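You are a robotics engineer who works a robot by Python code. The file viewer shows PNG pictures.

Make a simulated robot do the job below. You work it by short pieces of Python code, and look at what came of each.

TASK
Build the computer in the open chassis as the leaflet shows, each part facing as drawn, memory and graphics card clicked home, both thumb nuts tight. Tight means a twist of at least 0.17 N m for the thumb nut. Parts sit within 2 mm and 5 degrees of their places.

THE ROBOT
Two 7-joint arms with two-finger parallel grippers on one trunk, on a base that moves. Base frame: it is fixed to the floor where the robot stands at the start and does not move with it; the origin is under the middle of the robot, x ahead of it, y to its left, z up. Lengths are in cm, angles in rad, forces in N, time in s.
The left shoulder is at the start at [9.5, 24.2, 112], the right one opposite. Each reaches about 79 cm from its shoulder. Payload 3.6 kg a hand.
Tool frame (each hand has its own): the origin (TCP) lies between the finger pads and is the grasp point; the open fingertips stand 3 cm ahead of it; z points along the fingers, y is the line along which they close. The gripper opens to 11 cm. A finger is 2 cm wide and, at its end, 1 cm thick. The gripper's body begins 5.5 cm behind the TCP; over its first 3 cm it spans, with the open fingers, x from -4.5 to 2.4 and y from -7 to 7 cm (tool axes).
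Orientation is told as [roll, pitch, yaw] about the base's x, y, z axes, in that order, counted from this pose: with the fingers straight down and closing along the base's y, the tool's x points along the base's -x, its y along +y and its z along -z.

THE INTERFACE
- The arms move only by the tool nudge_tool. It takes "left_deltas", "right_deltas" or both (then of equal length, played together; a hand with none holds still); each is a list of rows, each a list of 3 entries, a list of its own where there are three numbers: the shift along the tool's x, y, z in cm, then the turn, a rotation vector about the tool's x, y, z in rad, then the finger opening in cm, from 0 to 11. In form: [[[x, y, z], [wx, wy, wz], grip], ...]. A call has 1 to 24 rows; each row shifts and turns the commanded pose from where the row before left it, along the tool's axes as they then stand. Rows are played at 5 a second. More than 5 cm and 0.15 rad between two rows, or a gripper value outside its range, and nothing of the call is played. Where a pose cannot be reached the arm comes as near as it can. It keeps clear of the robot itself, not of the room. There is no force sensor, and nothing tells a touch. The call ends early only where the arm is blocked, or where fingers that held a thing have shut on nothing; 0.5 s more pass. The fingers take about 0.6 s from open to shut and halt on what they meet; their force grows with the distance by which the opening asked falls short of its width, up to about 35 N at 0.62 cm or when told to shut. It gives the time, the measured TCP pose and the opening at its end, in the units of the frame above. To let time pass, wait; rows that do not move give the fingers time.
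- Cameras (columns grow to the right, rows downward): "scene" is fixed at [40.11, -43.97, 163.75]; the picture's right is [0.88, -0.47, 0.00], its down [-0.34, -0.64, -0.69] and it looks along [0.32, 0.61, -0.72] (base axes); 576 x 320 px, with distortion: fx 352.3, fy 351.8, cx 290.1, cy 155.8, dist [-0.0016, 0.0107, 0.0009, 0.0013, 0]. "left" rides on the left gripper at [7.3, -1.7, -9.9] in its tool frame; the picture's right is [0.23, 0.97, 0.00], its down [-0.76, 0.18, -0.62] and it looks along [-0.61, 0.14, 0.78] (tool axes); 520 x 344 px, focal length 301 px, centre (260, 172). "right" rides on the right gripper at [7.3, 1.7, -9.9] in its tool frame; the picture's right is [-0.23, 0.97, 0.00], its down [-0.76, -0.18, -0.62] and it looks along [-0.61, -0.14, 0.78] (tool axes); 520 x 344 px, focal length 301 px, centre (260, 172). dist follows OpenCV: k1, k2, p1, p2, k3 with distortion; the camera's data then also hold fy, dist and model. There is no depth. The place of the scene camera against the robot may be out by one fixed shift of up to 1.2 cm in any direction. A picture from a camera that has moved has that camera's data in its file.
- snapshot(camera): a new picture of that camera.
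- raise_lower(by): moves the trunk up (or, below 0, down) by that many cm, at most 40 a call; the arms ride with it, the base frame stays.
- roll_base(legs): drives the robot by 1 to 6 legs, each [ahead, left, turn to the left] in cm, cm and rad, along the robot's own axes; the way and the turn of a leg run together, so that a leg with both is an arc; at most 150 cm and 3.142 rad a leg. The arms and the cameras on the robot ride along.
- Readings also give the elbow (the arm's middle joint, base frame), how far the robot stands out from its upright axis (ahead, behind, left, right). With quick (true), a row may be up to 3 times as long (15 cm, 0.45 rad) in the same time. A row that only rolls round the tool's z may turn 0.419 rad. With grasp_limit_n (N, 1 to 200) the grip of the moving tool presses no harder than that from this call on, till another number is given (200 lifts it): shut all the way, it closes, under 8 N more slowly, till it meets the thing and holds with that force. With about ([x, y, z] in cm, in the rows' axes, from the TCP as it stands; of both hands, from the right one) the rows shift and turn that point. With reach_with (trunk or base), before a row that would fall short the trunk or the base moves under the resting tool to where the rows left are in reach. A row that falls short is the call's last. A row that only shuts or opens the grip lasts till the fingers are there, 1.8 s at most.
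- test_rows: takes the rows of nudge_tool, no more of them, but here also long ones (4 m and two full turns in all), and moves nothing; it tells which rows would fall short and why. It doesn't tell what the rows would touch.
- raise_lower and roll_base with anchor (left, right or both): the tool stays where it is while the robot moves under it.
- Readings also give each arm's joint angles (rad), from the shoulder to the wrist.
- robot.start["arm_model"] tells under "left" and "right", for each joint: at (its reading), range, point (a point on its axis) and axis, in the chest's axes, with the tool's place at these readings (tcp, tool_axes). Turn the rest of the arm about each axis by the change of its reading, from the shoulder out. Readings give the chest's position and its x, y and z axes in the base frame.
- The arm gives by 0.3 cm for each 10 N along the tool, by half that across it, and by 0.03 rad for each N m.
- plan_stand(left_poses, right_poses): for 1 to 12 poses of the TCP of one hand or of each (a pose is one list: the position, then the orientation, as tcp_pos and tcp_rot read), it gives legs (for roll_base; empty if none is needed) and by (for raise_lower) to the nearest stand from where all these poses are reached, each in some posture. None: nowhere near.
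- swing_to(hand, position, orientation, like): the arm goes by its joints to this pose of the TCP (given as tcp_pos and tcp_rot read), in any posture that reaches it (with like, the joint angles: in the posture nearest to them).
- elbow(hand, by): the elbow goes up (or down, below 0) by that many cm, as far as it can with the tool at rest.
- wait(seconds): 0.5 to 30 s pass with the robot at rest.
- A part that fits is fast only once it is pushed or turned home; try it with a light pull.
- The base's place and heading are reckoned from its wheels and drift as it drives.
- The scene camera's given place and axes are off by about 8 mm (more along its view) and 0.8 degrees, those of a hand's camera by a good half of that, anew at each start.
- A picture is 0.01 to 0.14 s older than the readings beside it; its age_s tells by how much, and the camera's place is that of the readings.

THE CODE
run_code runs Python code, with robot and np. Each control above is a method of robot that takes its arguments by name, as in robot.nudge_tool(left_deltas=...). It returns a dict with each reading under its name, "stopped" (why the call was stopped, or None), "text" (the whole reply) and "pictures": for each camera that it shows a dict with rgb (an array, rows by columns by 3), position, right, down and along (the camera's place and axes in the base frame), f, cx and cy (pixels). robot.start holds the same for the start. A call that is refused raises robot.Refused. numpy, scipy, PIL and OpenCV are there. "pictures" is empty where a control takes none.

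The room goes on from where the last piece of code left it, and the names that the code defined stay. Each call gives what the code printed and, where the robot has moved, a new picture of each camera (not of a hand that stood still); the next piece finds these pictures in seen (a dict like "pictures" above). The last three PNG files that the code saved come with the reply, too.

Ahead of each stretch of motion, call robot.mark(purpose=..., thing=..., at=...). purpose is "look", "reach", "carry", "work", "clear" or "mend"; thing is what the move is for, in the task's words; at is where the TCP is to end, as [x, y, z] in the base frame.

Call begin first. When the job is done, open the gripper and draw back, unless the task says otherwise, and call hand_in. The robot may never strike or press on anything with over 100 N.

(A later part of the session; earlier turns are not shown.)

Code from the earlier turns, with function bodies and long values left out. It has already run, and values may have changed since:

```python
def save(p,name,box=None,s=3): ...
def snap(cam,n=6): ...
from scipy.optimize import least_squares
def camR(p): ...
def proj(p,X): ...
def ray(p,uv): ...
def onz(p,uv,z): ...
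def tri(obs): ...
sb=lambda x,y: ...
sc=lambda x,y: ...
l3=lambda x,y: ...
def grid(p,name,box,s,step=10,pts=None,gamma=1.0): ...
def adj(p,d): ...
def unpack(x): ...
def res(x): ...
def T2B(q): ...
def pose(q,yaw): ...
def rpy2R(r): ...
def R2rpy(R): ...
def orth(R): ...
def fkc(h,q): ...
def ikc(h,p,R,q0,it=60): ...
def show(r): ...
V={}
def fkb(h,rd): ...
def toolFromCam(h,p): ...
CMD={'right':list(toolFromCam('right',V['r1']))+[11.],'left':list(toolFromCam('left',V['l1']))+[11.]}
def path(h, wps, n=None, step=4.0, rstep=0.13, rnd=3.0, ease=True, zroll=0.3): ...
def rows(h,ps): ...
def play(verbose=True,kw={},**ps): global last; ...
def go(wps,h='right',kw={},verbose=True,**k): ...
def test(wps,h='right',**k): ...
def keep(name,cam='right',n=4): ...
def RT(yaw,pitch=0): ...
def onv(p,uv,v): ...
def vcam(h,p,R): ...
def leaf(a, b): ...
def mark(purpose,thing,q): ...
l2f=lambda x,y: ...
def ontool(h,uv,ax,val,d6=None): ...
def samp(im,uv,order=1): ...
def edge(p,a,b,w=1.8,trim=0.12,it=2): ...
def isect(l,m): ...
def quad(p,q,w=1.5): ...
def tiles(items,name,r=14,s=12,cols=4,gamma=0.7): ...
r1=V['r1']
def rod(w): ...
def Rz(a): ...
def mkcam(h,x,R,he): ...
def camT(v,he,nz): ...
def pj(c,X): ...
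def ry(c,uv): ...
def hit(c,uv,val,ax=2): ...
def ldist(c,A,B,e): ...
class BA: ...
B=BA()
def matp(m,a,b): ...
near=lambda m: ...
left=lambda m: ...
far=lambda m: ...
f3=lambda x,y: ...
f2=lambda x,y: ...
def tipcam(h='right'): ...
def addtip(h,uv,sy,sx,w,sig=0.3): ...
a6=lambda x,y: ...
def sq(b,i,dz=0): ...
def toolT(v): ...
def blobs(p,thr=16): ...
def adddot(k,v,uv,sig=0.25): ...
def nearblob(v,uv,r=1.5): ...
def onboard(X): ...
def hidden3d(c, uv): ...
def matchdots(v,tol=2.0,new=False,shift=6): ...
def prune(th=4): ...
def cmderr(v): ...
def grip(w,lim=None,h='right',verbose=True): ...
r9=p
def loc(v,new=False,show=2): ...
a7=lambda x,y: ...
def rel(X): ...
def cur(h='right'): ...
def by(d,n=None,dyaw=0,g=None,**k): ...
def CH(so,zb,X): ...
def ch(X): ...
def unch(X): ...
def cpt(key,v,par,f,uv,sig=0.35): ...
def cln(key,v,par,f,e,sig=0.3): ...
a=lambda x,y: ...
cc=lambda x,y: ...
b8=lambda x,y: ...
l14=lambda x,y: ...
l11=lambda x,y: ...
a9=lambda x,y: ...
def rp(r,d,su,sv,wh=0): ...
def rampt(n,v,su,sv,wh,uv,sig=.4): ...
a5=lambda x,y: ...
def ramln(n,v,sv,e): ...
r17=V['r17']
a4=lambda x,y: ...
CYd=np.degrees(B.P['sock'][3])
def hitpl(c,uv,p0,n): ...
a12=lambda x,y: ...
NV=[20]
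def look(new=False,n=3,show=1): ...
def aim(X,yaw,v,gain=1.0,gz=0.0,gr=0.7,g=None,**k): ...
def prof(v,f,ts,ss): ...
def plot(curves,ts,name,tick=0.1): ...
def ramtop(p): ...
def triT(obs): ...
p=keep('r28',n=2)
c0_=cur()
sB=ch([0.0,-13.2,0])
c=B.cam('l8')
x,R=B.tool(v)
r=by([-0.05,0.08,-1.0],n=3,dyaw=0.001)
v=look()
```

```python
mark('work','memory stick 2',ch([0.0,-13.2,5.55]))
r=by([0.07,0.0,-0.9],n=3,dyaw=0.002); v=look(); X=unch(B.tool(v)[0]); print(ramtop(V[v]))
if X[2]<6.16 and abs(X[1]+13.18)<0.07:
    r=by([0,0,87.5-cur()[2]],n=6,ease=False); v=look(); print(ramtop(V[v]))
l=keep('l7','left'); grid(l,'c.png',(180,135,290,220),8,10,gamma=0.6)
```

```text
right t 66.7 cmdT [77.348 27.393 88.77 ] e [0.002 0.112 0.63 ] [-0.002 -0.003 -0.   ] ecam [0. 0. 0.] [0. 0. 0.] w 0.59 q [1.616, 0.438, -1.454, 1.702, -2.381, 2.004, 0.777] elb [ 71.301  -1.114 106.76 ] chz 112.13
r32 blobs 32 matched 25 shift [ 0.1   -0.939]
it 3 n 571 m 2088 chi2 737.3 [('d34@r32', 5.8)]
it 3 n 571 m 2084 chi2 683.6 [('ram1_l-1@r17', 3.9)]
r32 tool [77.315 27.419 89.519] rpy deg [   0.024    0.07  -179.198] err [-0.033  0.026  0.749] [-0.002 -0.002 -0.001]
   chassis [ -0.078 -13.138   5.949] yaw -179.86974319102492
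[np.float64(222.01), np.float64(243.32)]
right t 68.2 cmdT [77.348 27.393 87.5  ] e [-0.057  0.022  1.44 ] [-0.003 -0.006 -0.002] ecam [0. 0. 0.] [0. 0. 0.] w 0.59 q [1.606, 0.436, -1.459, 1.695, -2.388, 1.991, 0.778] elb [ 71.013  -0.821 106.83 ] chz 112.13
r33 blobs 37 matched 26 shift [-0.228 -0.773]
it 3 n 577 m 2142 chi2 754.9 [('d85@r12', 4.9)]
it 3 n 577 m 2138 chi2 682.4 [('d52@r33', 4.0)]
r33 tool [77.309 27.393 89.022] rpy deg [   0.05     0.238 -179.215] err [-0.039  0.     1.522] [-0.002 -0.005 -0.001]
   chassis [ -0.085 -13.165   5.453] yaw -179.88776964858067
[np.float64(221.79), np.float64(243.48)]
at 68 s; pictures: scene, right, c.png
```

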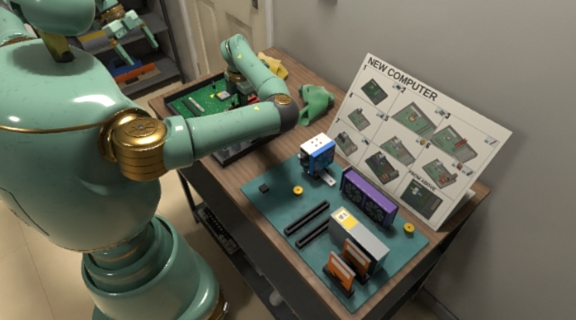

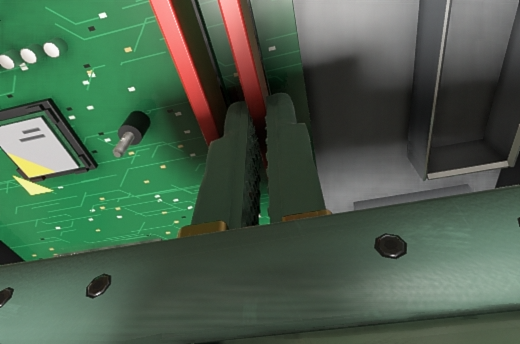

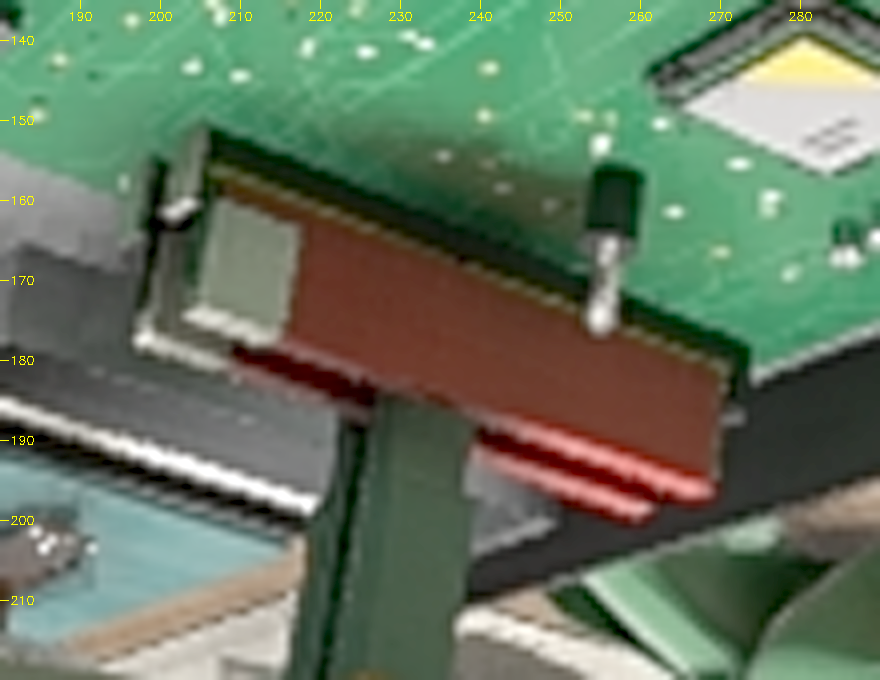

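```python
zs=B.tool(v)[0][2]
r=by([-0.03,0.0,zs+0.22-cur()[2]],n=4); v=look(); print(ramtop(V[v]))
ok=B.tool(v)[0][2]-zs<0.08
B.pr('holeL','holeR','fanNR')
if ok:
    mark('clear','memory stick 2',cur()+[0,0,5])
    r=play(right=[(T2B(cur()+[0,0,-0.2]),CMD['right'][1],0),(T2B(cur()+[0,0,-0.2]),CMD['right'][1],1.1)])
    c0_=cur()
    if r['right_gripper_width']>0.85:
        mark('reach','cooler',(80.2,-5.7,93.8))
        w=[(T2B(c0_+[0,0,3]),None,1.1),(T2B(c0_+[0,-1,8]),None,1.1),(T2B((79,10,101)),RT(-180),6),(T2B((80.2,-4.5,101.5)),RT(-180),7.5)]
        r=go(w,rnd=1.5); v='r%d'%NV[0]; NV[0]+=1; p=keep(v); print(v); grid(p,'a.png',(100,0,420,200),5,20,gamma=0.8)
```

```text
right t 69.2 cmdT [77.318 27.393 89.242] e [-0.012 -0.002 -0.282] [-0.    -0.005 -0.001] ecam [0. 0. 0.] [0. 0. 0.] w 0.59 q [1.609, 0.443, -1.456, 1.71, -2.382, 1.993, 0.785] elb [ 71.044  -1.072 107.14 ] chz 112.16
r34 blobs 36 matched 27 shift [ 0.317 -0.043]
it 3 n 583 m 2198 chi2 720.2 [('d34@r34', 4.5)]
it 2 n 583 m 2196 chi2 698.0 [('d52@r33', 4.0)]
r34 tool [77.32  27.358 89.052] rpy deg [  -0.134    0.133 -179.169] err [ 0.001 -0.035 -0.189] [ 0.001 -0.003 -0.001]
   chassis [ -0.074 -13.201   5.483] yaw -179.84106342210075
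[np.float64(221.86), np.float64(243.41)]
holeL [80.2252  0.9147 83.7296] +- [0.102 0.094 0.243]
holeR [ 80.0662 -11.3733  84.0265] +- [ 7.2    8.838 27.735]
fanNR [76.172 -7.943 93.791] +- [0.044 0.067 0.145]
right t 70.1 cmdT [77.318 27.393 89.042] e [ 0.2   -0.014  0.168] [ 0.002 -0.003 -0.001] ecam [0. 0. 0.] [0. 0. 0.] w 1.09 q [1.611, 0.445, -1.456, 1.707, -2.379, 1.993, 0.78] elb [ 71.241  -1.357 107.02 ] chz 112.21
right t 73.1 cmdT [ 80.2  -4.5 101.5] e [ 0.008 -0.233  0.13 ] [-0.005  0.001  0.001] ecam [0. 0. 0.] [0. 0. 0.] w 7.57 q [1.972, 1.265, -1.51, 1.82, -2.264, 2.246, -0.035] elb [ 58.02  -22.189 114.08 ] chz 112.21
r35
at 73 s; pictures: scene, right, a.png
```

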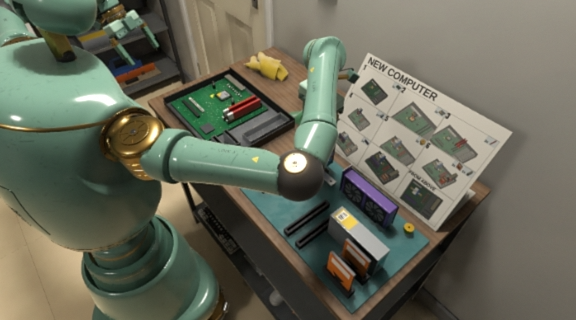

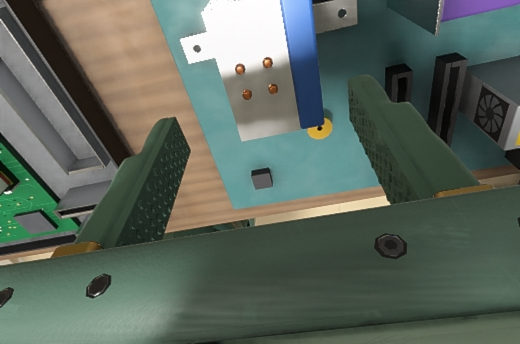

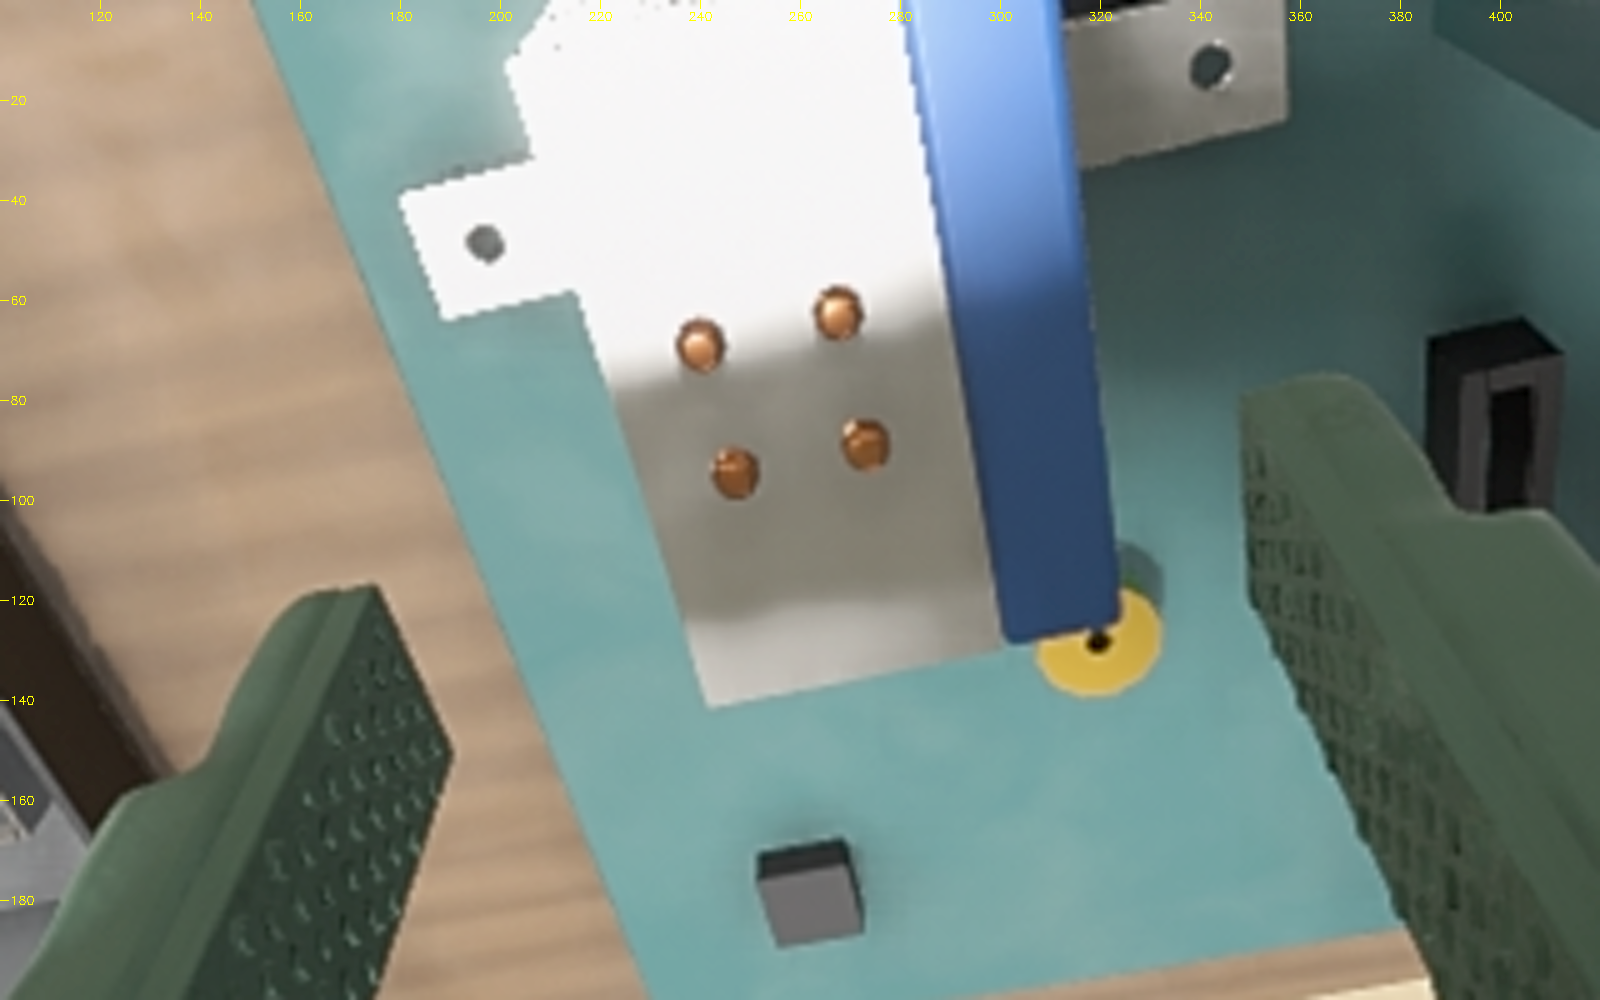

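```python
r35=V['r35']; b5=lambda x,y:(100+x/5,y/5)
B.par('cool',[80.2,-5.2,84,0],2.);B.par('coold',[7.4,1.1,9.8,4,1.7,2.8,.7,.7,10.2],1.)
def CP(c,X): return c[:3]+np.asarray(X,float)@Rz(c[3]).T
CF={'hL':lambda d:[0,6.2,0],'hR':lambda d:[0,-6.2,0],'bLf':lambda d:[d[1],d[0],0],'bLn':lambda d:[-d[1],d[0],0],'bRf':lambda d:[d[1],-d[0],0],'bRn':lambda d:[-d[1],-d[0],0],'tNL':lambda d:[-d[3],d[4],d[2]],'tFL':lambda d:[d[3],d[4],d[2]],
'p++':lambda d:[d[6],d[7],d[8]],'p+-':lambda d:[d[6],-d[7],d[8]],'p-+':lambda d:[-d[6],d[7],d[8]],'p--':lambda d:[-d[6],-d[7],d[8]]}
def coolobs(v,o,sig=.35):
    for k,uv in o.items(): B.fpt('cool'+k,v,['cool','coold'],lambda c,d,k=k:CP(c,CF[k](d)),uv,sig*(2 if k[0]=='p' else 1))
coolobs('r35',{'hL':b5(484,244),'hR':b5(1212.5,67),'bLf':b5(398,194),'bLn':b5(444,323),'bRn':b5(1289,120),'tNL':b5(707,709),'p++':b5(701,345),'p+-':b5(839,313),'p-+':b5(735,474),'p--':b5(866,445)})
coolobs('r1',{'hL':(170.3,82.8),'bLn':(179.2,72.8),'bLf':(182.6,91.8),'tNL':(89,84),'p--':(69.3,120.6),'p-+':(87.8,120.4),'p+-':(77,136.7),'p++':(94.4,136.3)})
coolobs('r4',{'hR':(374,24.5),'bRn':l3(1088,128),'bRf':l3(1165,104)})
B.ln('coolfan','r35',['cool','coold'],lambda c,d:CP(c,[[-3,-d[5],d[2]],[3,-d[5],d[2]]]),edge(r35,b5(1081,180),b5(1116,530)))
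B.ln('coolfan','r1',['cool','coold'],lambda c,d:CP(c,[[-3,-d[5],d[2]],[3,-d[5],d[2]]]),edge(r1,(22,90),(60,162)))
B.pt('nut1','r35',b5(1098,640),.4)
g=quad(r35,[b5(778,948),b5(757,878),b5(847,862),b5(864,933)],1.0)
for i in range(4): B.fpt('blk%d'%i,'r35',['blk'],lambda b,i=i:sq(b,i),g[i],.4)
B.ln('matL','r35',['mat'],left,edge(r35,b5(250,0),b5(650,995)))
B.solve();B.pr('cool','coold','mat');print(cmderr('r35'))
```

```text
it 7 n 602 m 2273 chi2 2503.7 [('coolp++@r35', 19.0), ('coolp-+@r35', 18.3), ('coolp+-@r35', 15.8), ('coolp--@r35', 15.3), ('coolp-+@r1', 12.7), ('coolp++@r1', 12.1)]
cool [80.108 -5.17  83.976 -0.003] +- [0.022 0.023 0.064 0.002]
coold [7.368 1.091 9.889 3.954 2.748 2.868 0.794 0.729 9.964] +- [0.018 0.013 0.046 0.026 0.025 0.022 0.021 0.043 0.058]
mat [59.257  3.767 82.795 -0.003 27.776 44.182] +- [   0.028    0.029    0.058    0.001    0.05  1000.   ]
(array([-0.068, -0.286,  0.075]), array([-0.   ,  0.003,  0.   ]))
at 73 s; pictures: none, as the robot has not moved
```

```python
for k in [k for k in B.B if k.startswith('coolp')]: B.B.pop(k)
B.solve();B.pr('cool','coold');e,er=cmderr('r35');print(e,er)
q=B.P['cool']; zt=q[2]+B.P['coold'][2]
r=go([(T2B((q[0],q[1]+.1,98.2)),RT(-180+np.degrees(q[3])),7.5),(T2B((q[0],q[1]+.08,zt-.3)),None,7.3)],step=2,rnd=.7); v='r%d'%NV[0]; NV[0]+=1; p=keep(v,n=3); print(v)
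grid(p,'a.png',(100,0,420,240),4,20,gamma=0.8,pts=pj(B.cam(v),[CP(q,CF[k](B.P['coold'])) for k in CF if k[0]!='p']))
```

```text
it 7 n 602 m 2257 chi2 731.8 [('d30@r11', 4.0), ('d52@r33', 4.0), ('ram1_l-1@r17', 3.9), ('ram2_-111@r17', 3.8), ('d22@r31', 3.8), ('d27@r29', 3.7)]
cool [80.115 -5.221 83.942 -0.004] +- [0.022 0.023 0.063 0.002]
coold [ 7.391  1.097  9.936  3.965  2.849  2.759  0.7    0.7   10.2  ] +- [0.017 0.012 0.045 0.027 0.026 0.023 1.    1.    1.   ]
[-0.092 -0.19   0.108] [-0.005  0.002  0.001]
right t 74.7 cmdT [80.115 -5.141 93.578] e [ 0.116 -0.128  0.072] [ 0.001  0.001 -0.004] ecam [0. 0. 0.] [0. 0. 0.] w 7.29 q [1.754, 1.304, -1.503, 1.855, -2.211, 1.965, 0.117] elb [ 57.154 -23.033 111.74 ] chz 112.1
r36
at 75 s; pictures: scene, right, a.png
```

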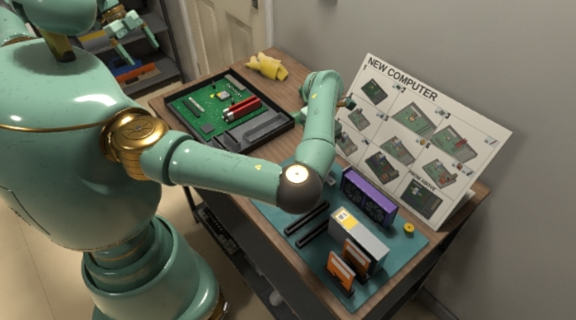

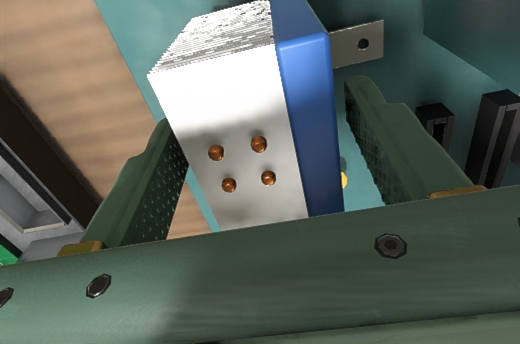

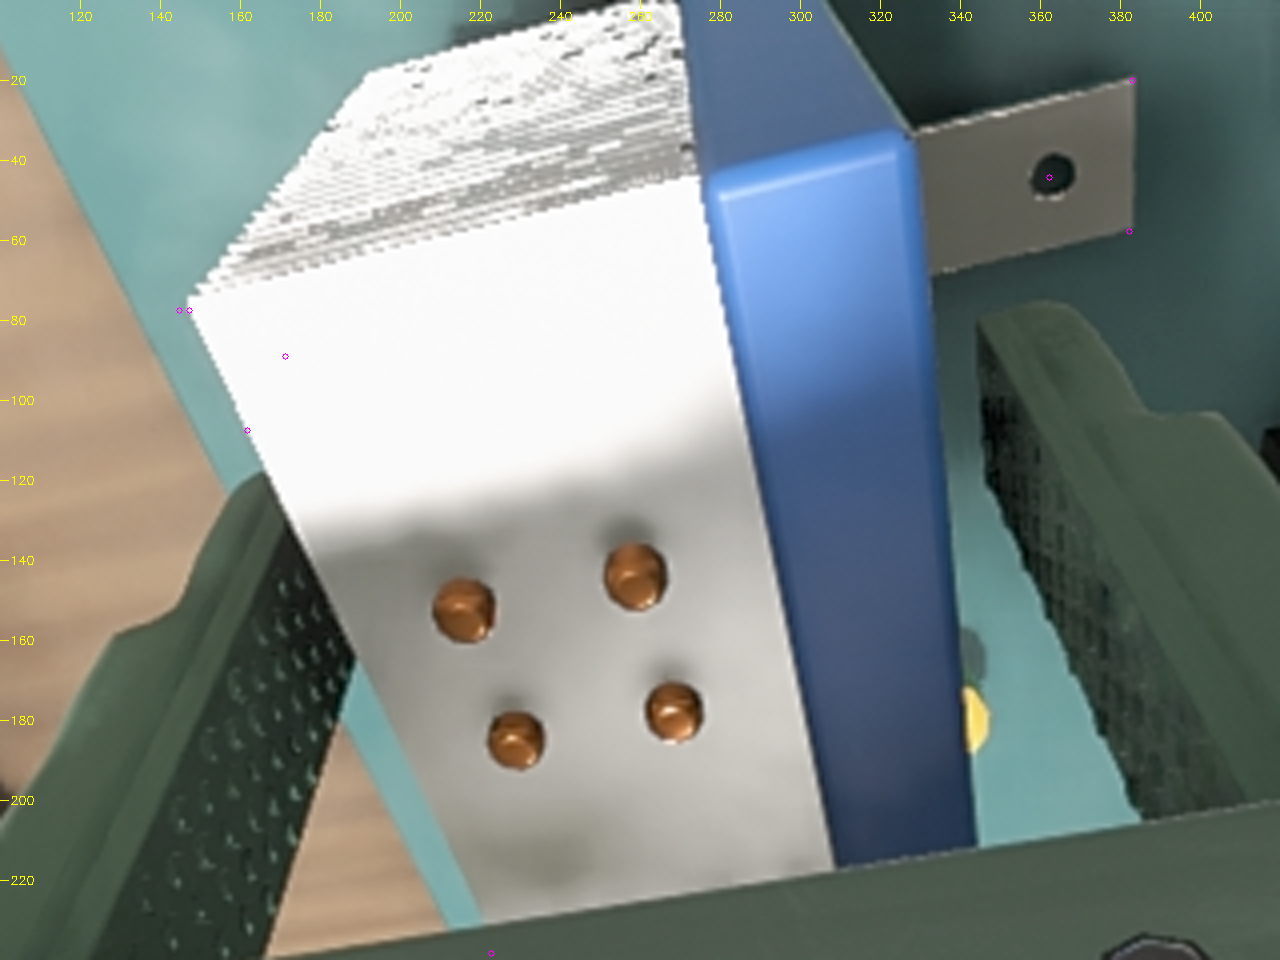

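```python
c4=lambda x,y:(100+x/4,y/4); r36=V['r36']
coolobs('r36',{'hR':c4(1052,177),'bRf':c4(1137,77),'bRn':c4(1134,229),'tFL':c4(185,300)})
B.ln('coolfan','r36',['cool','coold'],lambda c,d:CP(c,[[-3,-d[5],d[2]],[3,-d[5],d[2]]]),edge(r36,c4(931,290),c4(978,840)),.5)
B.solve(show=3); x,R=B.tool('r36'); print('in hand',R.T@(B.P['cool'][:3]-x)); B.pr('cool','coold')
r=grip(0,200); p=keep('r37',n=3); NV[0]=38
c0_=cur(); so=ch([0,0,0])
if 5.1<r['right_gripper_width']<5.8:
    mark('carry','cooler',(so[0],so[1],95.0))
    w=[(T2B(c0_+[0,0,5]),None),(T2B((79.5,4,101.5)),None),(T2B((so[0]+.2,so[1]-3,101.5)),RT(-180+CYd)),(T2B((so[0]-.05,so[1],98.2)),RT(-180+CYd))]
    test(w,rnd=2,step=3.5)
    r=go(w,rnd=2,step=3.5); v=look(); grid(V[v],'a.png',(0,0,520,260),3,20,gamma=0.7)
    l=keep('l9','left'); loc('l9'); grid(l,'c.png',(235,110,345,210),11,10,gamma=0.6)
```

```text
it 7 n 608 m 2273 chi2 737.2 [('d52@r33', 4.0), ('d30@r11', 4.0), ('ram1_l-1@r17', 3.9)]
in hand [-0.061  0.032  9.718]
cool [80.124 -5.231 83.925 -0.004] +- [0.02  0.022 0.06  0.001]
coold [ 7.402  1.1    9.921  3.989  2.847  2.773  0.7    0.7   10.2  ] +- [0.014 0.009 0.042 0.019 0.023 0.018 1.    1.    1.   ]
right t 76.1 cmdT [80.115 -5.141 93.578] e [ 0.146 -0.083  0.132] [ 0.002  0.001 -0.004] ecam [0. 0. 0.] [0. 0. 0.] w 5.58 q [1.754, 1.304, -1.501, 1.854, -2.21, 1.967, 0.117] elb [ 57.154 -23.033 111.74 ] chz 112.1
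17 rows every row is in reach
right t 80.1 cmdT [77.191 40.558 98.2  ] e [0.039 0.146 0.13 ] [-0.002  0.001 -0.006] ecam [0. 0. 0.] [0. 0. 0.] w 5.58 q [1.829, 0.002, -1.438, 1.225, -2.3, 2.119, 0.696] elb [ 70.453  12.57  113.64 ] chz 112.1
r38 blobs 13 matched 7 shift [-0.896  0.048]
it 3 n 614 m 2293 chi2 746.9 [('d30@r11', 4.0)]
r38 tool [77.276 40.624 98.395] rpy deg [   0.152   -0.08  -179.569] err [0.085 0.066 0.195] [-0.003  0.001 -0.004]
   chassis [ 0.036  0.064 14.824] yaw -180.22485010579916
l9 blobs 44 matched 44 shift [0.436 0.125]
it 3 n 620 m 2387 chi2 808.6 [('d8@l9', 5.1), ('d30@r11', 4.0)]
it 3 n 620 m 2385 chi2 775.0 [('d30@r11', 4.0), ('d52@r33', 4.0)]
l9 tool [59.996 61.088 99.837] rpy deg [  0.177 -27.816 -64.19 ] err [-0.004  0.088 -0.163] [ 0.004 -0.001 -0.002]
at 80 s; pictures: scene, right, a.png, c.png
```

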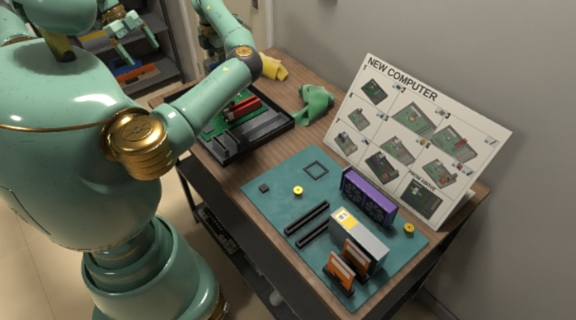

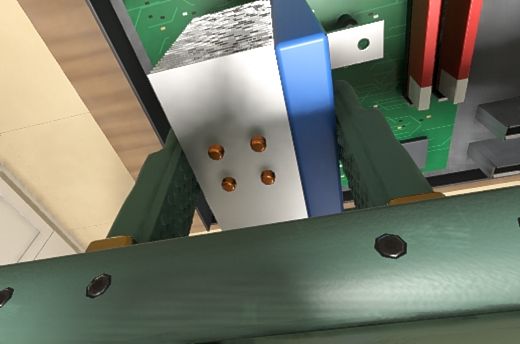

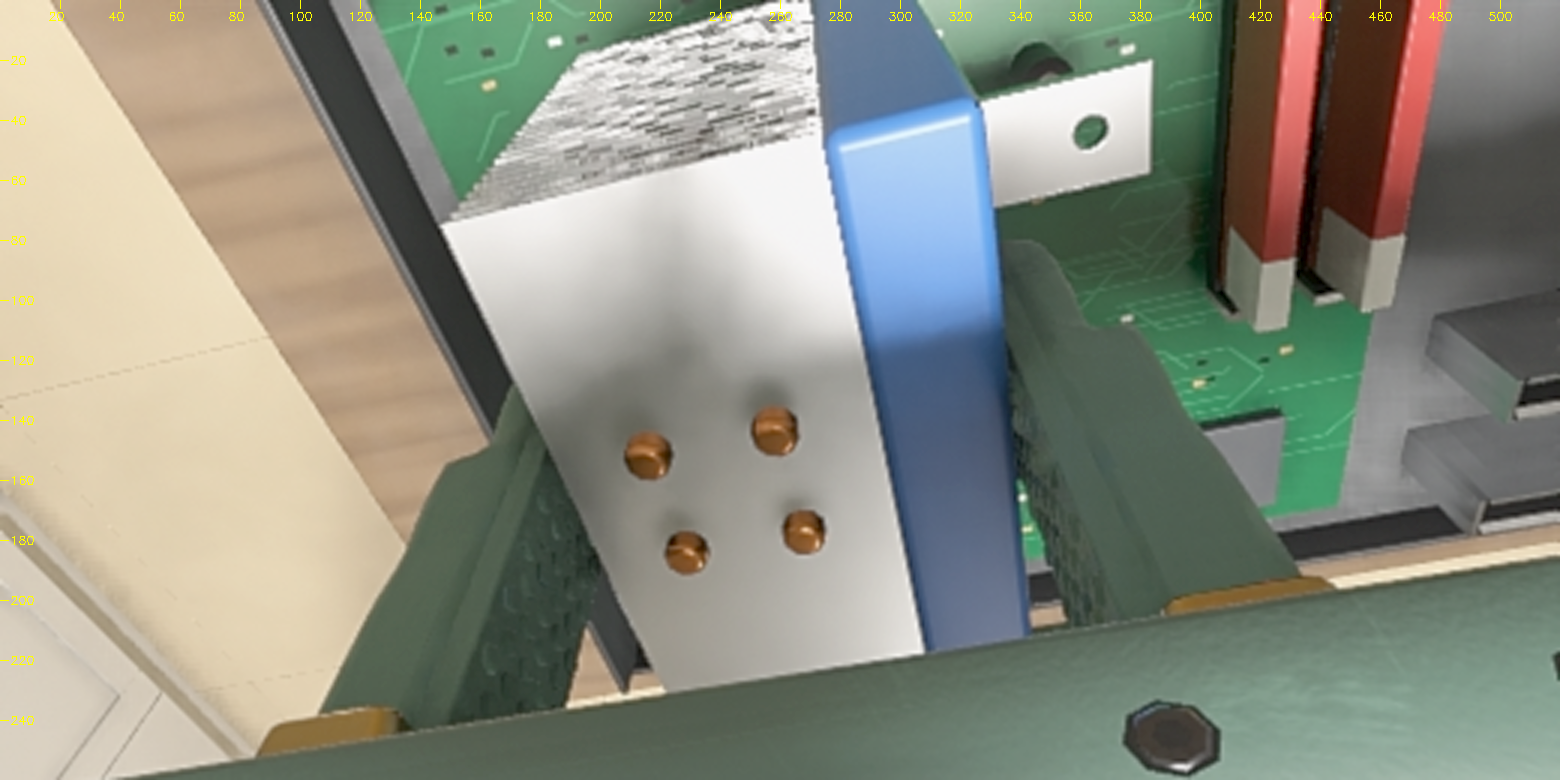

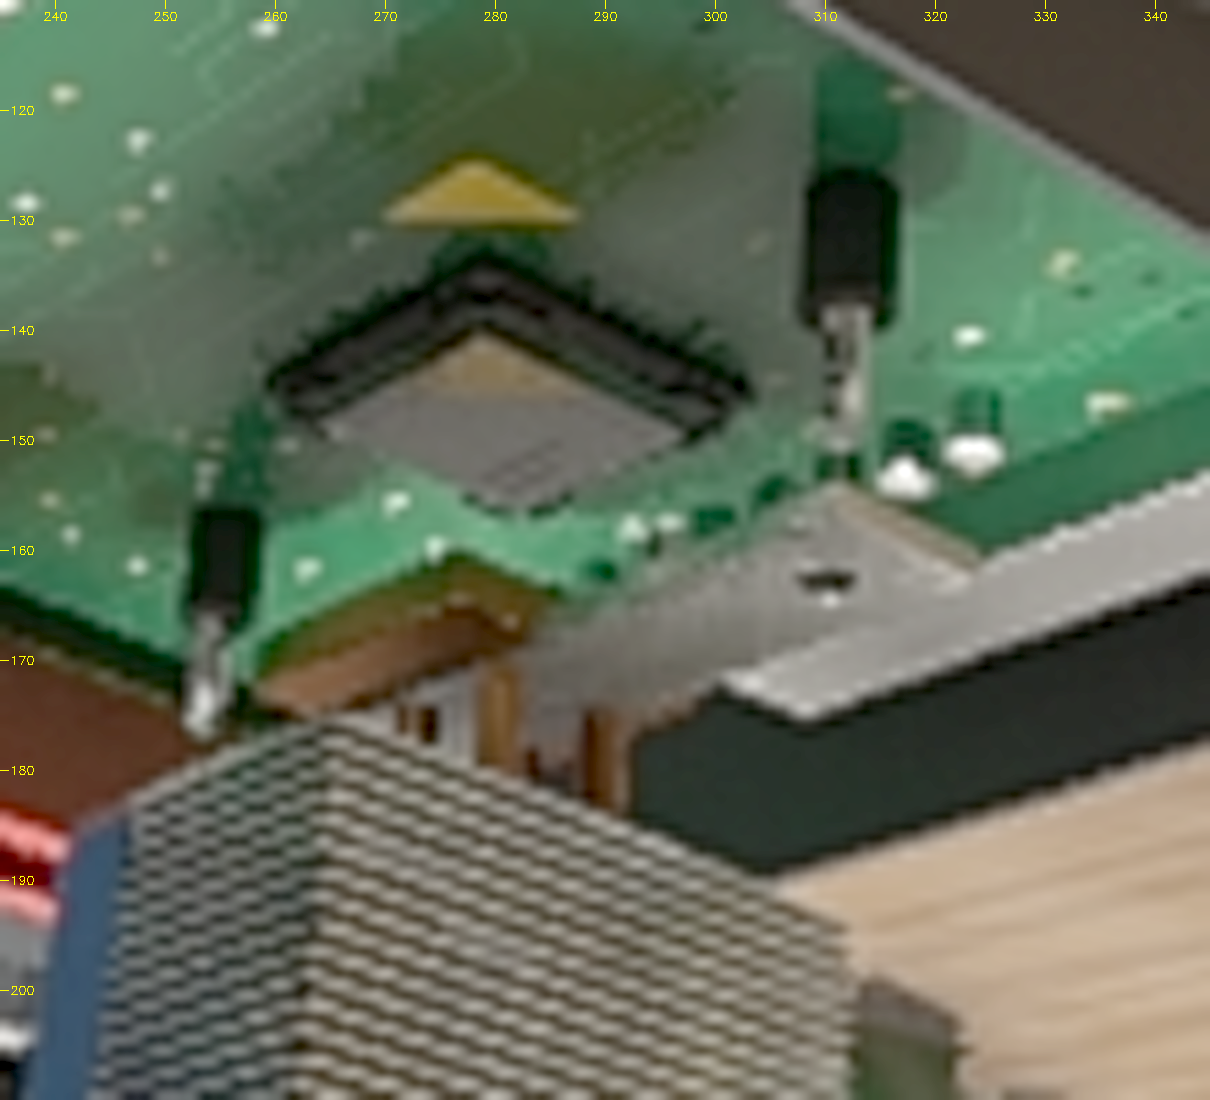

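```python
def inhand(v,pts,lns,x0,R0,extra=None,sr=0.02):
    tc=tipcam()
    def f(x):
        T=lambda X:x[:3]+np.asarray(X,float)@(rod(x[3:])@R0).T
        r=[(pj(tc,T(X))-uv)/s for X,uv,s in pts]+[ldist(tc,*T(AB),e)/s for AB,e,s in lns]+[x[3:]/sr,(x[:3]-x0)/0.15]
        if extra:
            xx,RR=B.tool(v); r+=[(pj(B.cam(w),xx+RR@T(X))-uv)/s for w,X,uv,s in extra]
        return np.concatenate(r)
    o=least_squares(f,np.r_[x0,0,0,0]); print('in hand',o.x,'res',np.round(o.fun,1)); return o.x[:3],rod(o.x[3:])@R0
def where(v,ih,Xs):
    x,R=B.tool(v); return unch(x+(ih[0]+np.asarray(Xs,float)@ih[1].T)@R.T)
p=V[v]; d=B.P['coold']; c11=lambda x,y:(235+x/11,110+y/11)
eL=edge(p,l3(445,228),l3(662,688)); eF=edge(p,l3(990,98),l3(1152,61),1.2); eN=edge(p,l3(1000,207),l3(1150,172),1.2); eE=edge(p,l3(1153,62),l3(1151,171),1.2)
pts=[(CF['hR'](d),l3(1090,134),.3),(CF['bRf'](d),isect(eF,eE),.3),(CF['bRn'](d),isect(eN,eE),.3),(CF['tFL'](d),l3(441,221),.5)]
lns=[([CF['tFL'](d),CF['tNL'](d)],eL,.4),([[-3,-d[5],d[2]],[3,-d[5],d[2]]],edge(p,l3(996,215),l3(1031,630)),.6)]
ihc=inhand(v,pts,lns,np.array([-.06,0,9.72]),np.diag([1.,-1,-1]),[('l9',CF['hL'](d),c11(827,586),.4),('l9',CF['bLn'](d),c11(838,498),.6)])
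print(where(v,ihc,[[0,6.2,0],[0,-6.2,0]]),unch(B.P['studL']),unch(B.P['studR']))
```

```text
in hand [-0.109  0.04   9.774 -0.002 -0.006 -0.002] res [-0.7 -0.8 -0.2 -0.1  0.9  0.6 -0.8  0.6  0.8 -0.7 -0.5 -0.4 -0.1 -0.3 -0.1 -0.3  0.3  0.4  0.5 -2.2 -0.1  1.5]
[[-0.076  6.198  5.018]
 [-0.103 -6.202  5.081]] [-0.001  6.216  3.262] [-0.003 -6.211  3.262]
at 80 s; pictures: none, as the robot has not moved
```

```python
r=by([0.08,0,-1.3],n=3); v=look(); l=keep('l10','left'); loc('l10')
print(where(v,ihc,[[0,6.2,0],[0,-6.2,0]]))
W=where(v,ihc,[[0,6.2,0],[0,-6.2,0]])
tiles([(V[v],pj(B.cam(v),ch([[0,-6.2,W[1,2]],[0,-6.2,3.26]]))),(l,pj(B.cam('l10'),ch([[0,6.2,W[0,2]],[0,6.2,3.26]])))],'a.png',r=20,s=14,cols=2)
```

```text
right t 81.2 cmdT [77.271 40.558 96.9  ] e [0.137 0.018 0.22 ] [-0.002  0.001 -0.006] ecam [0. 0. 0.] [0. 0. 0.] w 5.58 q [1.805, 0.005, -1.445, 1.232, -2.309, 2.096, 0.709] elb [ 70.387  12.849 112.84 ] chz 112.09
r39 blobs 13 matched 7 shift [ 0.372 -0.05 ]
it 3 n 626 m 2405 chi2 814.7 [('d58@r39', 4.2)]
it 3 n 626 m 2401 chi2 764.9 [('d52@r33', 4.0)]
r39 tool [77.346 40.538 97.127] rpy deg [   0.072   -0.068 -179.6  ] err [ 0.075 -0.02   0.227] [-0.001  0.001 -0.005]
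   chassis [ 0.1   -0.023 13.555] yaw -180.2356775154409
l10 blobs 44 matched 40 shift [0.37  0.106]
it 3 n 632 m 2487 chi2 797.2 [('d27@r29', 4.1), ('d52@r33', 4.0)]
it 3 n 632 m 2485 chi2 778.0 [('d52@r33', 4.0), ('d30@r11', 4.0)]
l10 tool [60.007 61.09  99.834] rpy deg [  0.172 -27.805 -64.193] err [ 0.007  0.09  -0.166] [ 0.004 -0.001 -0.002]
[[-0.006  6.125  3.759]
 [-0.036 -6.275  3.805]]
at 81 s; pictures: scene, right, a.png
```

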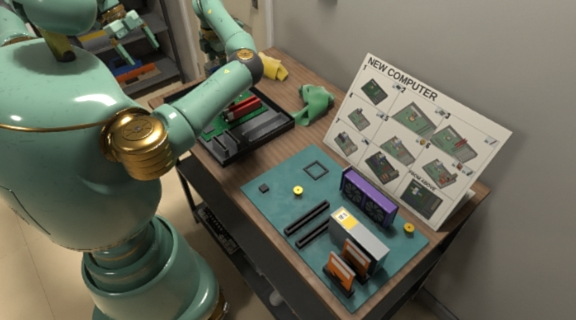

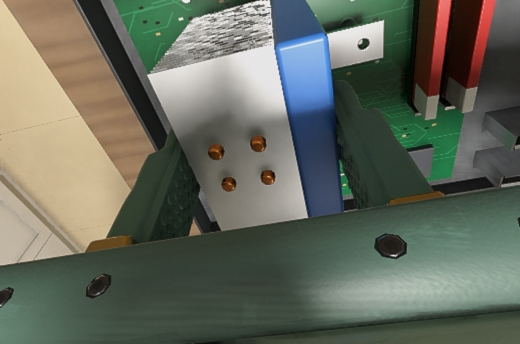

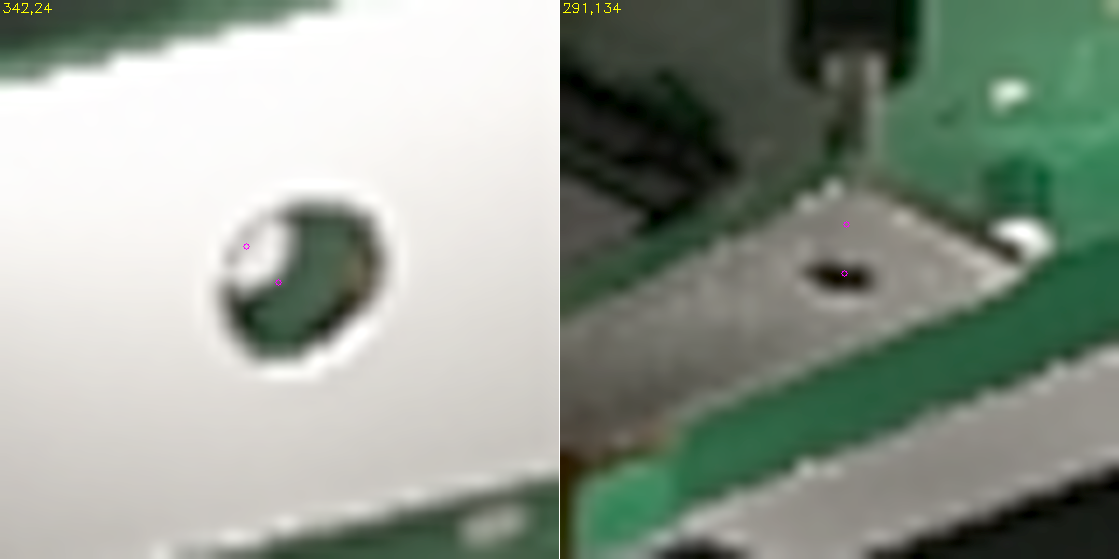

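```python
c0_=cur();R_=CMD['right'][1]
r=play(right=[(T2B(c0_+[0.01,0.06,-z]),R_,0) for z in (0.1,0.4,0.8,1.2)]); v=look(); W=where(v,ihc,[[0,6.2,0],[0,-6.2,0]]); print(W)
if cmderr(v)[0][2]<0.35:
    r=by([0,0,-0.85],n=3); v=look(); W=where(v,ihc,[[0,6.2,0],[0,-6.2,0]]); print(W)
l=keep('l11','left'); grid(l,'c.png',(235,110,345,210),9,10,gamma=0.6); grid(V[v],'a.png',(140,0,420,140),4,20,gamma=0.8)
```

```text
right t 82.4 cmdT [77.281 40.618 95.7  ] e [ 0.025 -0.144  0.06 ] [-0.002  0.001 -0.006] ecam [0. 0. 0.] [0. 0. 0.] w 5.58 q [1.778, 0.007, -1.452, 1.237, -2.318, 2.073, 0.723] elb [ 70.339  12.41  111.8  ] chz 112.09
r40 blobs 18 matched 9 shift [0.828 0.31 ]
it 3 n 638 m 2509 chi2 785.6 [('d52@r33', 4.0)]
r40 tool [77.387 40.568 95.779] rpy deg [   0.105   -0.05  -179.569] err [ 0.105 -0.05   0.079] [-0.002  0.001 -0.004]
   chassis [ 0.141  0.01  12.211] yaw -180.19952823336405
[[ 0.034  6.153  2.41 ]
 [ 0.012 -6.247  2.464]]
right t 83.2 cmdT [77.281 40.618 94.85 ] e [ 0.07  -0.123  0.45 ] [ 0.006  0.001 -0.004] ecam [0. 0. 0.] [0. 0. 0.] w 5.58 q [1.765, 0.01, -1.45, 1.243, -2.323, 2.059, 0.73] elb [ 70.464  12.425 111.53 ] chz 112.12
r41 blobs 19 matched 12 shift [ 1.083 -1.083]
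it 3 n 644 m 2539 chi2 848.0 [('d45@r41', 5.2)]
it 2 n 644 m 2535 chi2 792.2 [('d52@r33', 4.0)]
r41 tool [77.389 40.559 95.319] rpy deg [  -0.308   -0.03  -179.603] err [ 0.108 -0.059  0.469] [ 0.005  0.001 -0.005]
   chassis [ 0.142  0.004 11.752] yaw -180.22951683089076
[[ 0.042  6.217  1.996]
 [ 0.012 -6.183  1.96 ]]
at 83 s; pictures: scene, right, c.png, a.png
```

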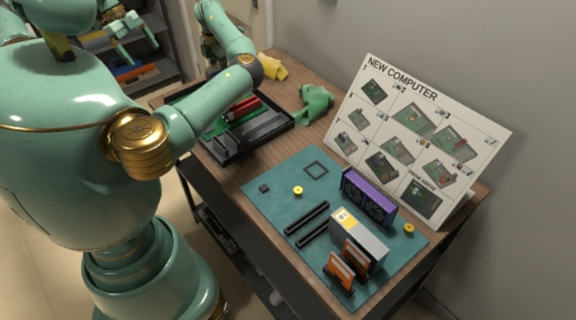

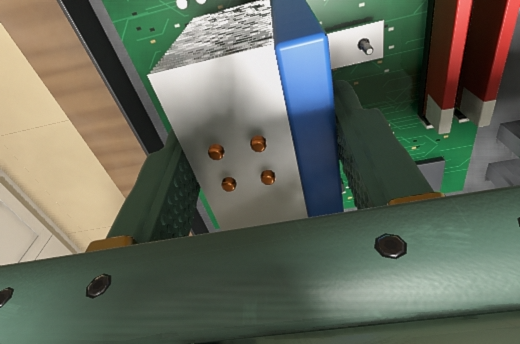

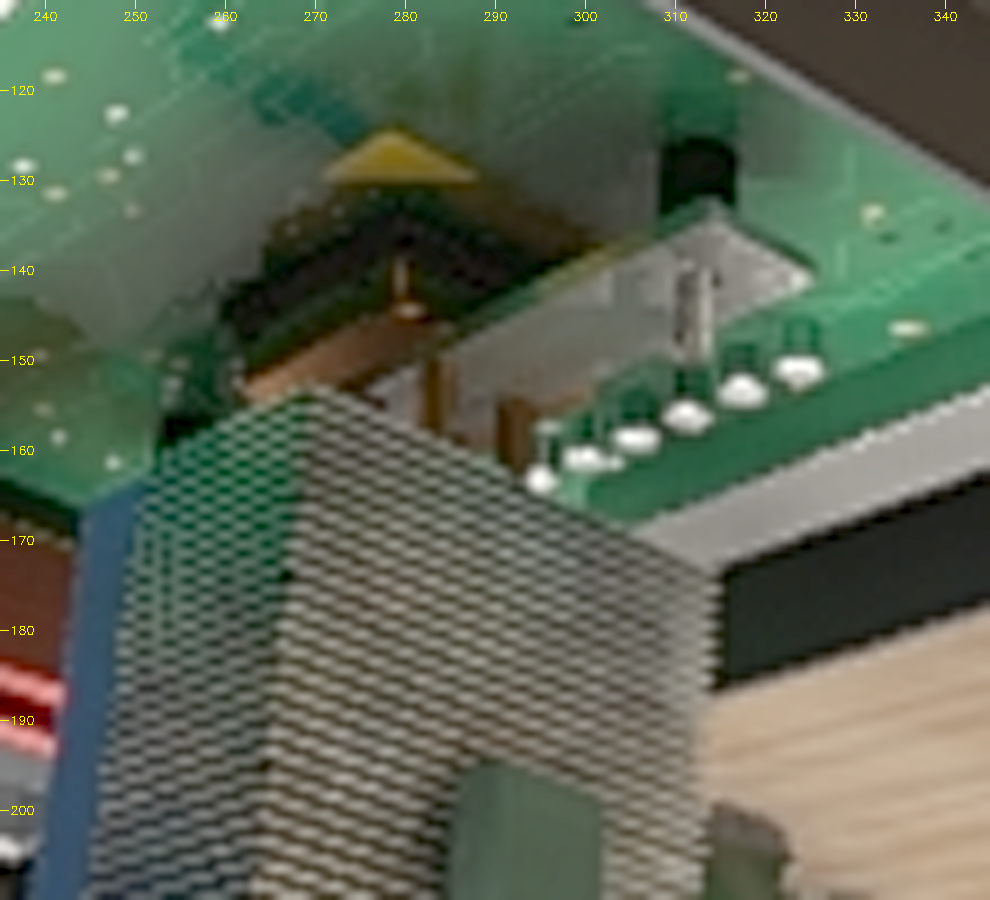

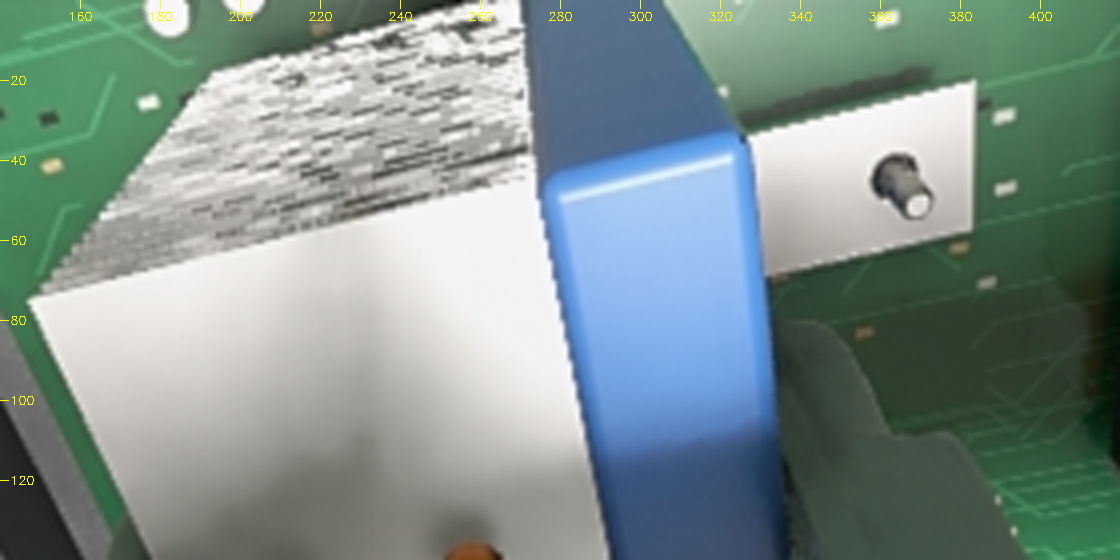

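```python
print(triT([('r35',b5(701,349)),('r1',(94.4,136.3)),('r36',c4(464,618))]),B.P['cool'][2]+B.P['coold'][2])
print(triT([('r35',b5(866,450)),('r1',(69.3,120.6)),('r36',c4(675,718))]))
grid(r17,'a.png',(25,40,125,125),11,10,gamma=0.7)
grid(r9,'b.png',(90,145,165,220),12,10,gamma=0.5)
grid(V['r41'],'c.png',(195,125,290,205),10,10,gamma=0.7)
```

```text
(array([80.901, -3.611, 94.005]), [array([-0.3,  0.4]), array([-0.2,  0. ]), array([ 0.1, -0.7])]) 93.83997193526622
(array([79.293, -5.205, 93.996]), [array([-0. ,  0.3]), array([-0.3, -0. ]), array([-0.4, -0.6])])
at 83 s; pictures: a.png, b.png, c.png
```

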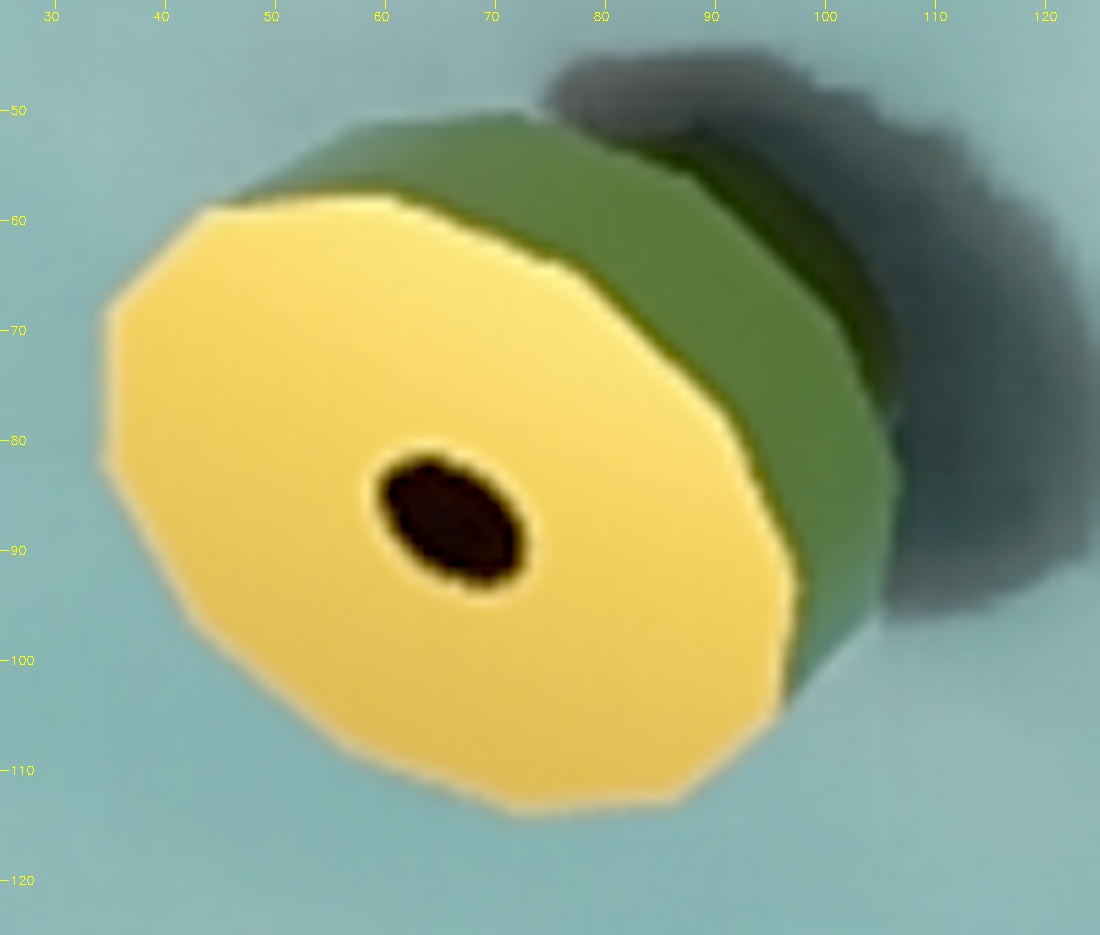

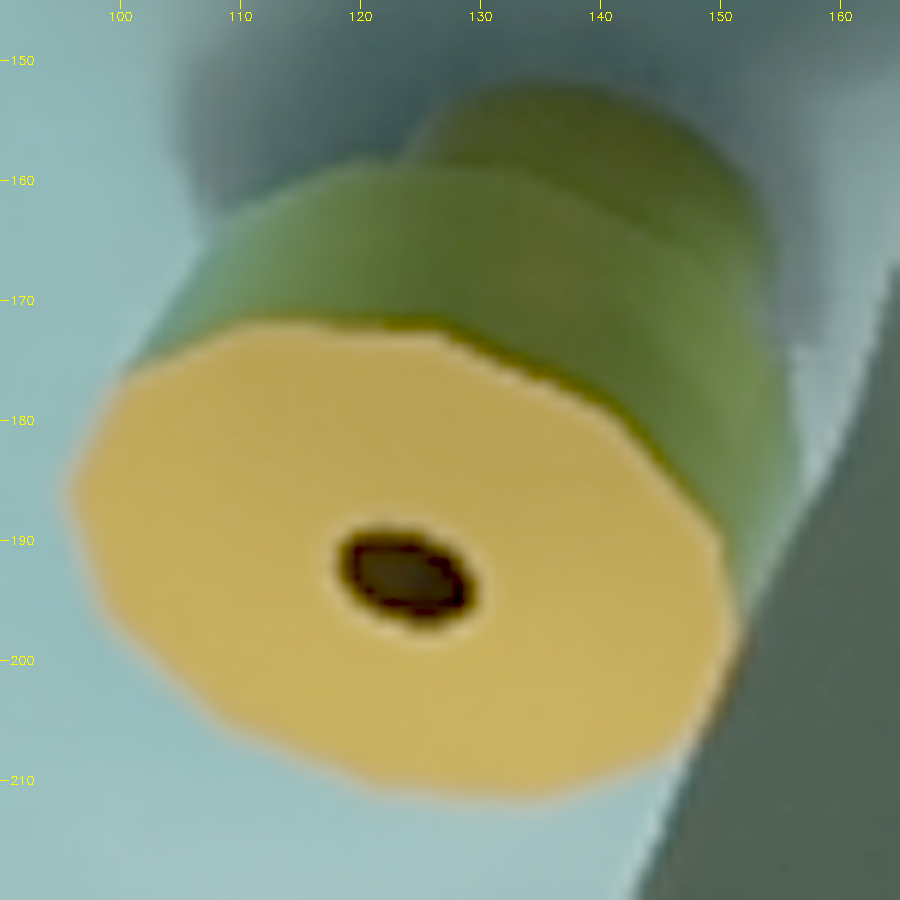

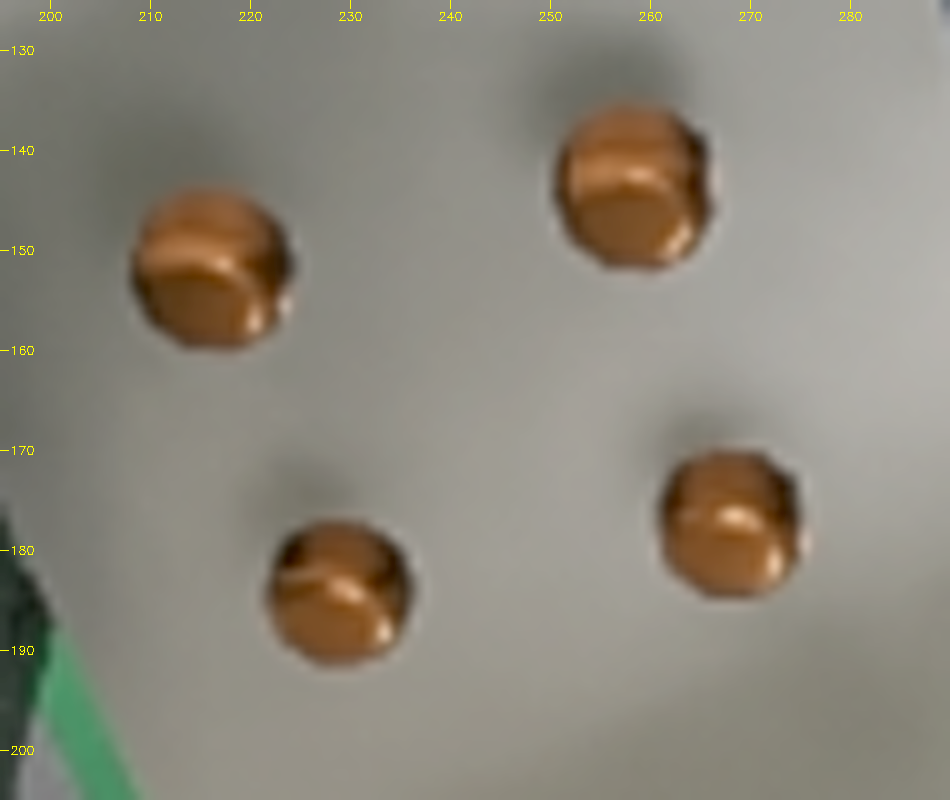

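```python
N1=B.P['nut1']; print(N1,N1[2]-B.P['mat'][2])
c=B.cam('r17'); n11=lambda x,y:(25+x/11,40+y/11)
vs=np.array([hit(c,n11(*q),N1[2]) for q in [(205,206),(388,191),(577,268),(724,410),(799,575),(783,715),(680,805),(520,818),(342,752),(192,622),(101,460),(103,310)]])
m=vs.mean(0); print(m,np.linalg.norm(vs-m,axis=1),np.degrees(np.arctan2(*(vs-m).T[[1,0]]))%30)
for i,q in [(1,(515,108)),(2,(692,176)),(3,(835,318))]:
    d_=ry(c,n11(*q)); t=(vs[i]-c[0])[:2]@d_[:2]/(d_[:2]@d_[:2]); print('head thick',N1[2]-(c[0]+t*d_)[2])
print('hole',[np.linalg.norm(hit(c,n11(*q),N1[2])-m) for q in [(378,490),(527,555),(430,453),(480,592)]])
```

```text
[70.448 -8.446 84.931] 2.168261265401057
[70.442 -8.459 84.931] [1.266 1.272 1.281 1.268 1.27  1.276 1.283 1.292 1.293 1.273 1.275 1.27 ] [6.585 5.083 5.99  7.036 6.966 7.489 6.444 5.863 5.747 5.937 5.99  7.055]
head thick 0.9443685139409865
head thick 0.974265828348905
head thick 0.9844463980358285
hole [np.float64(0.27499195830898954), np.float64(0.26228811407352315), np.float64(0.2696054784996755), np.float64(0.2905065753949984)]
at 83 s; pictures: none, as the robot has not moved
```

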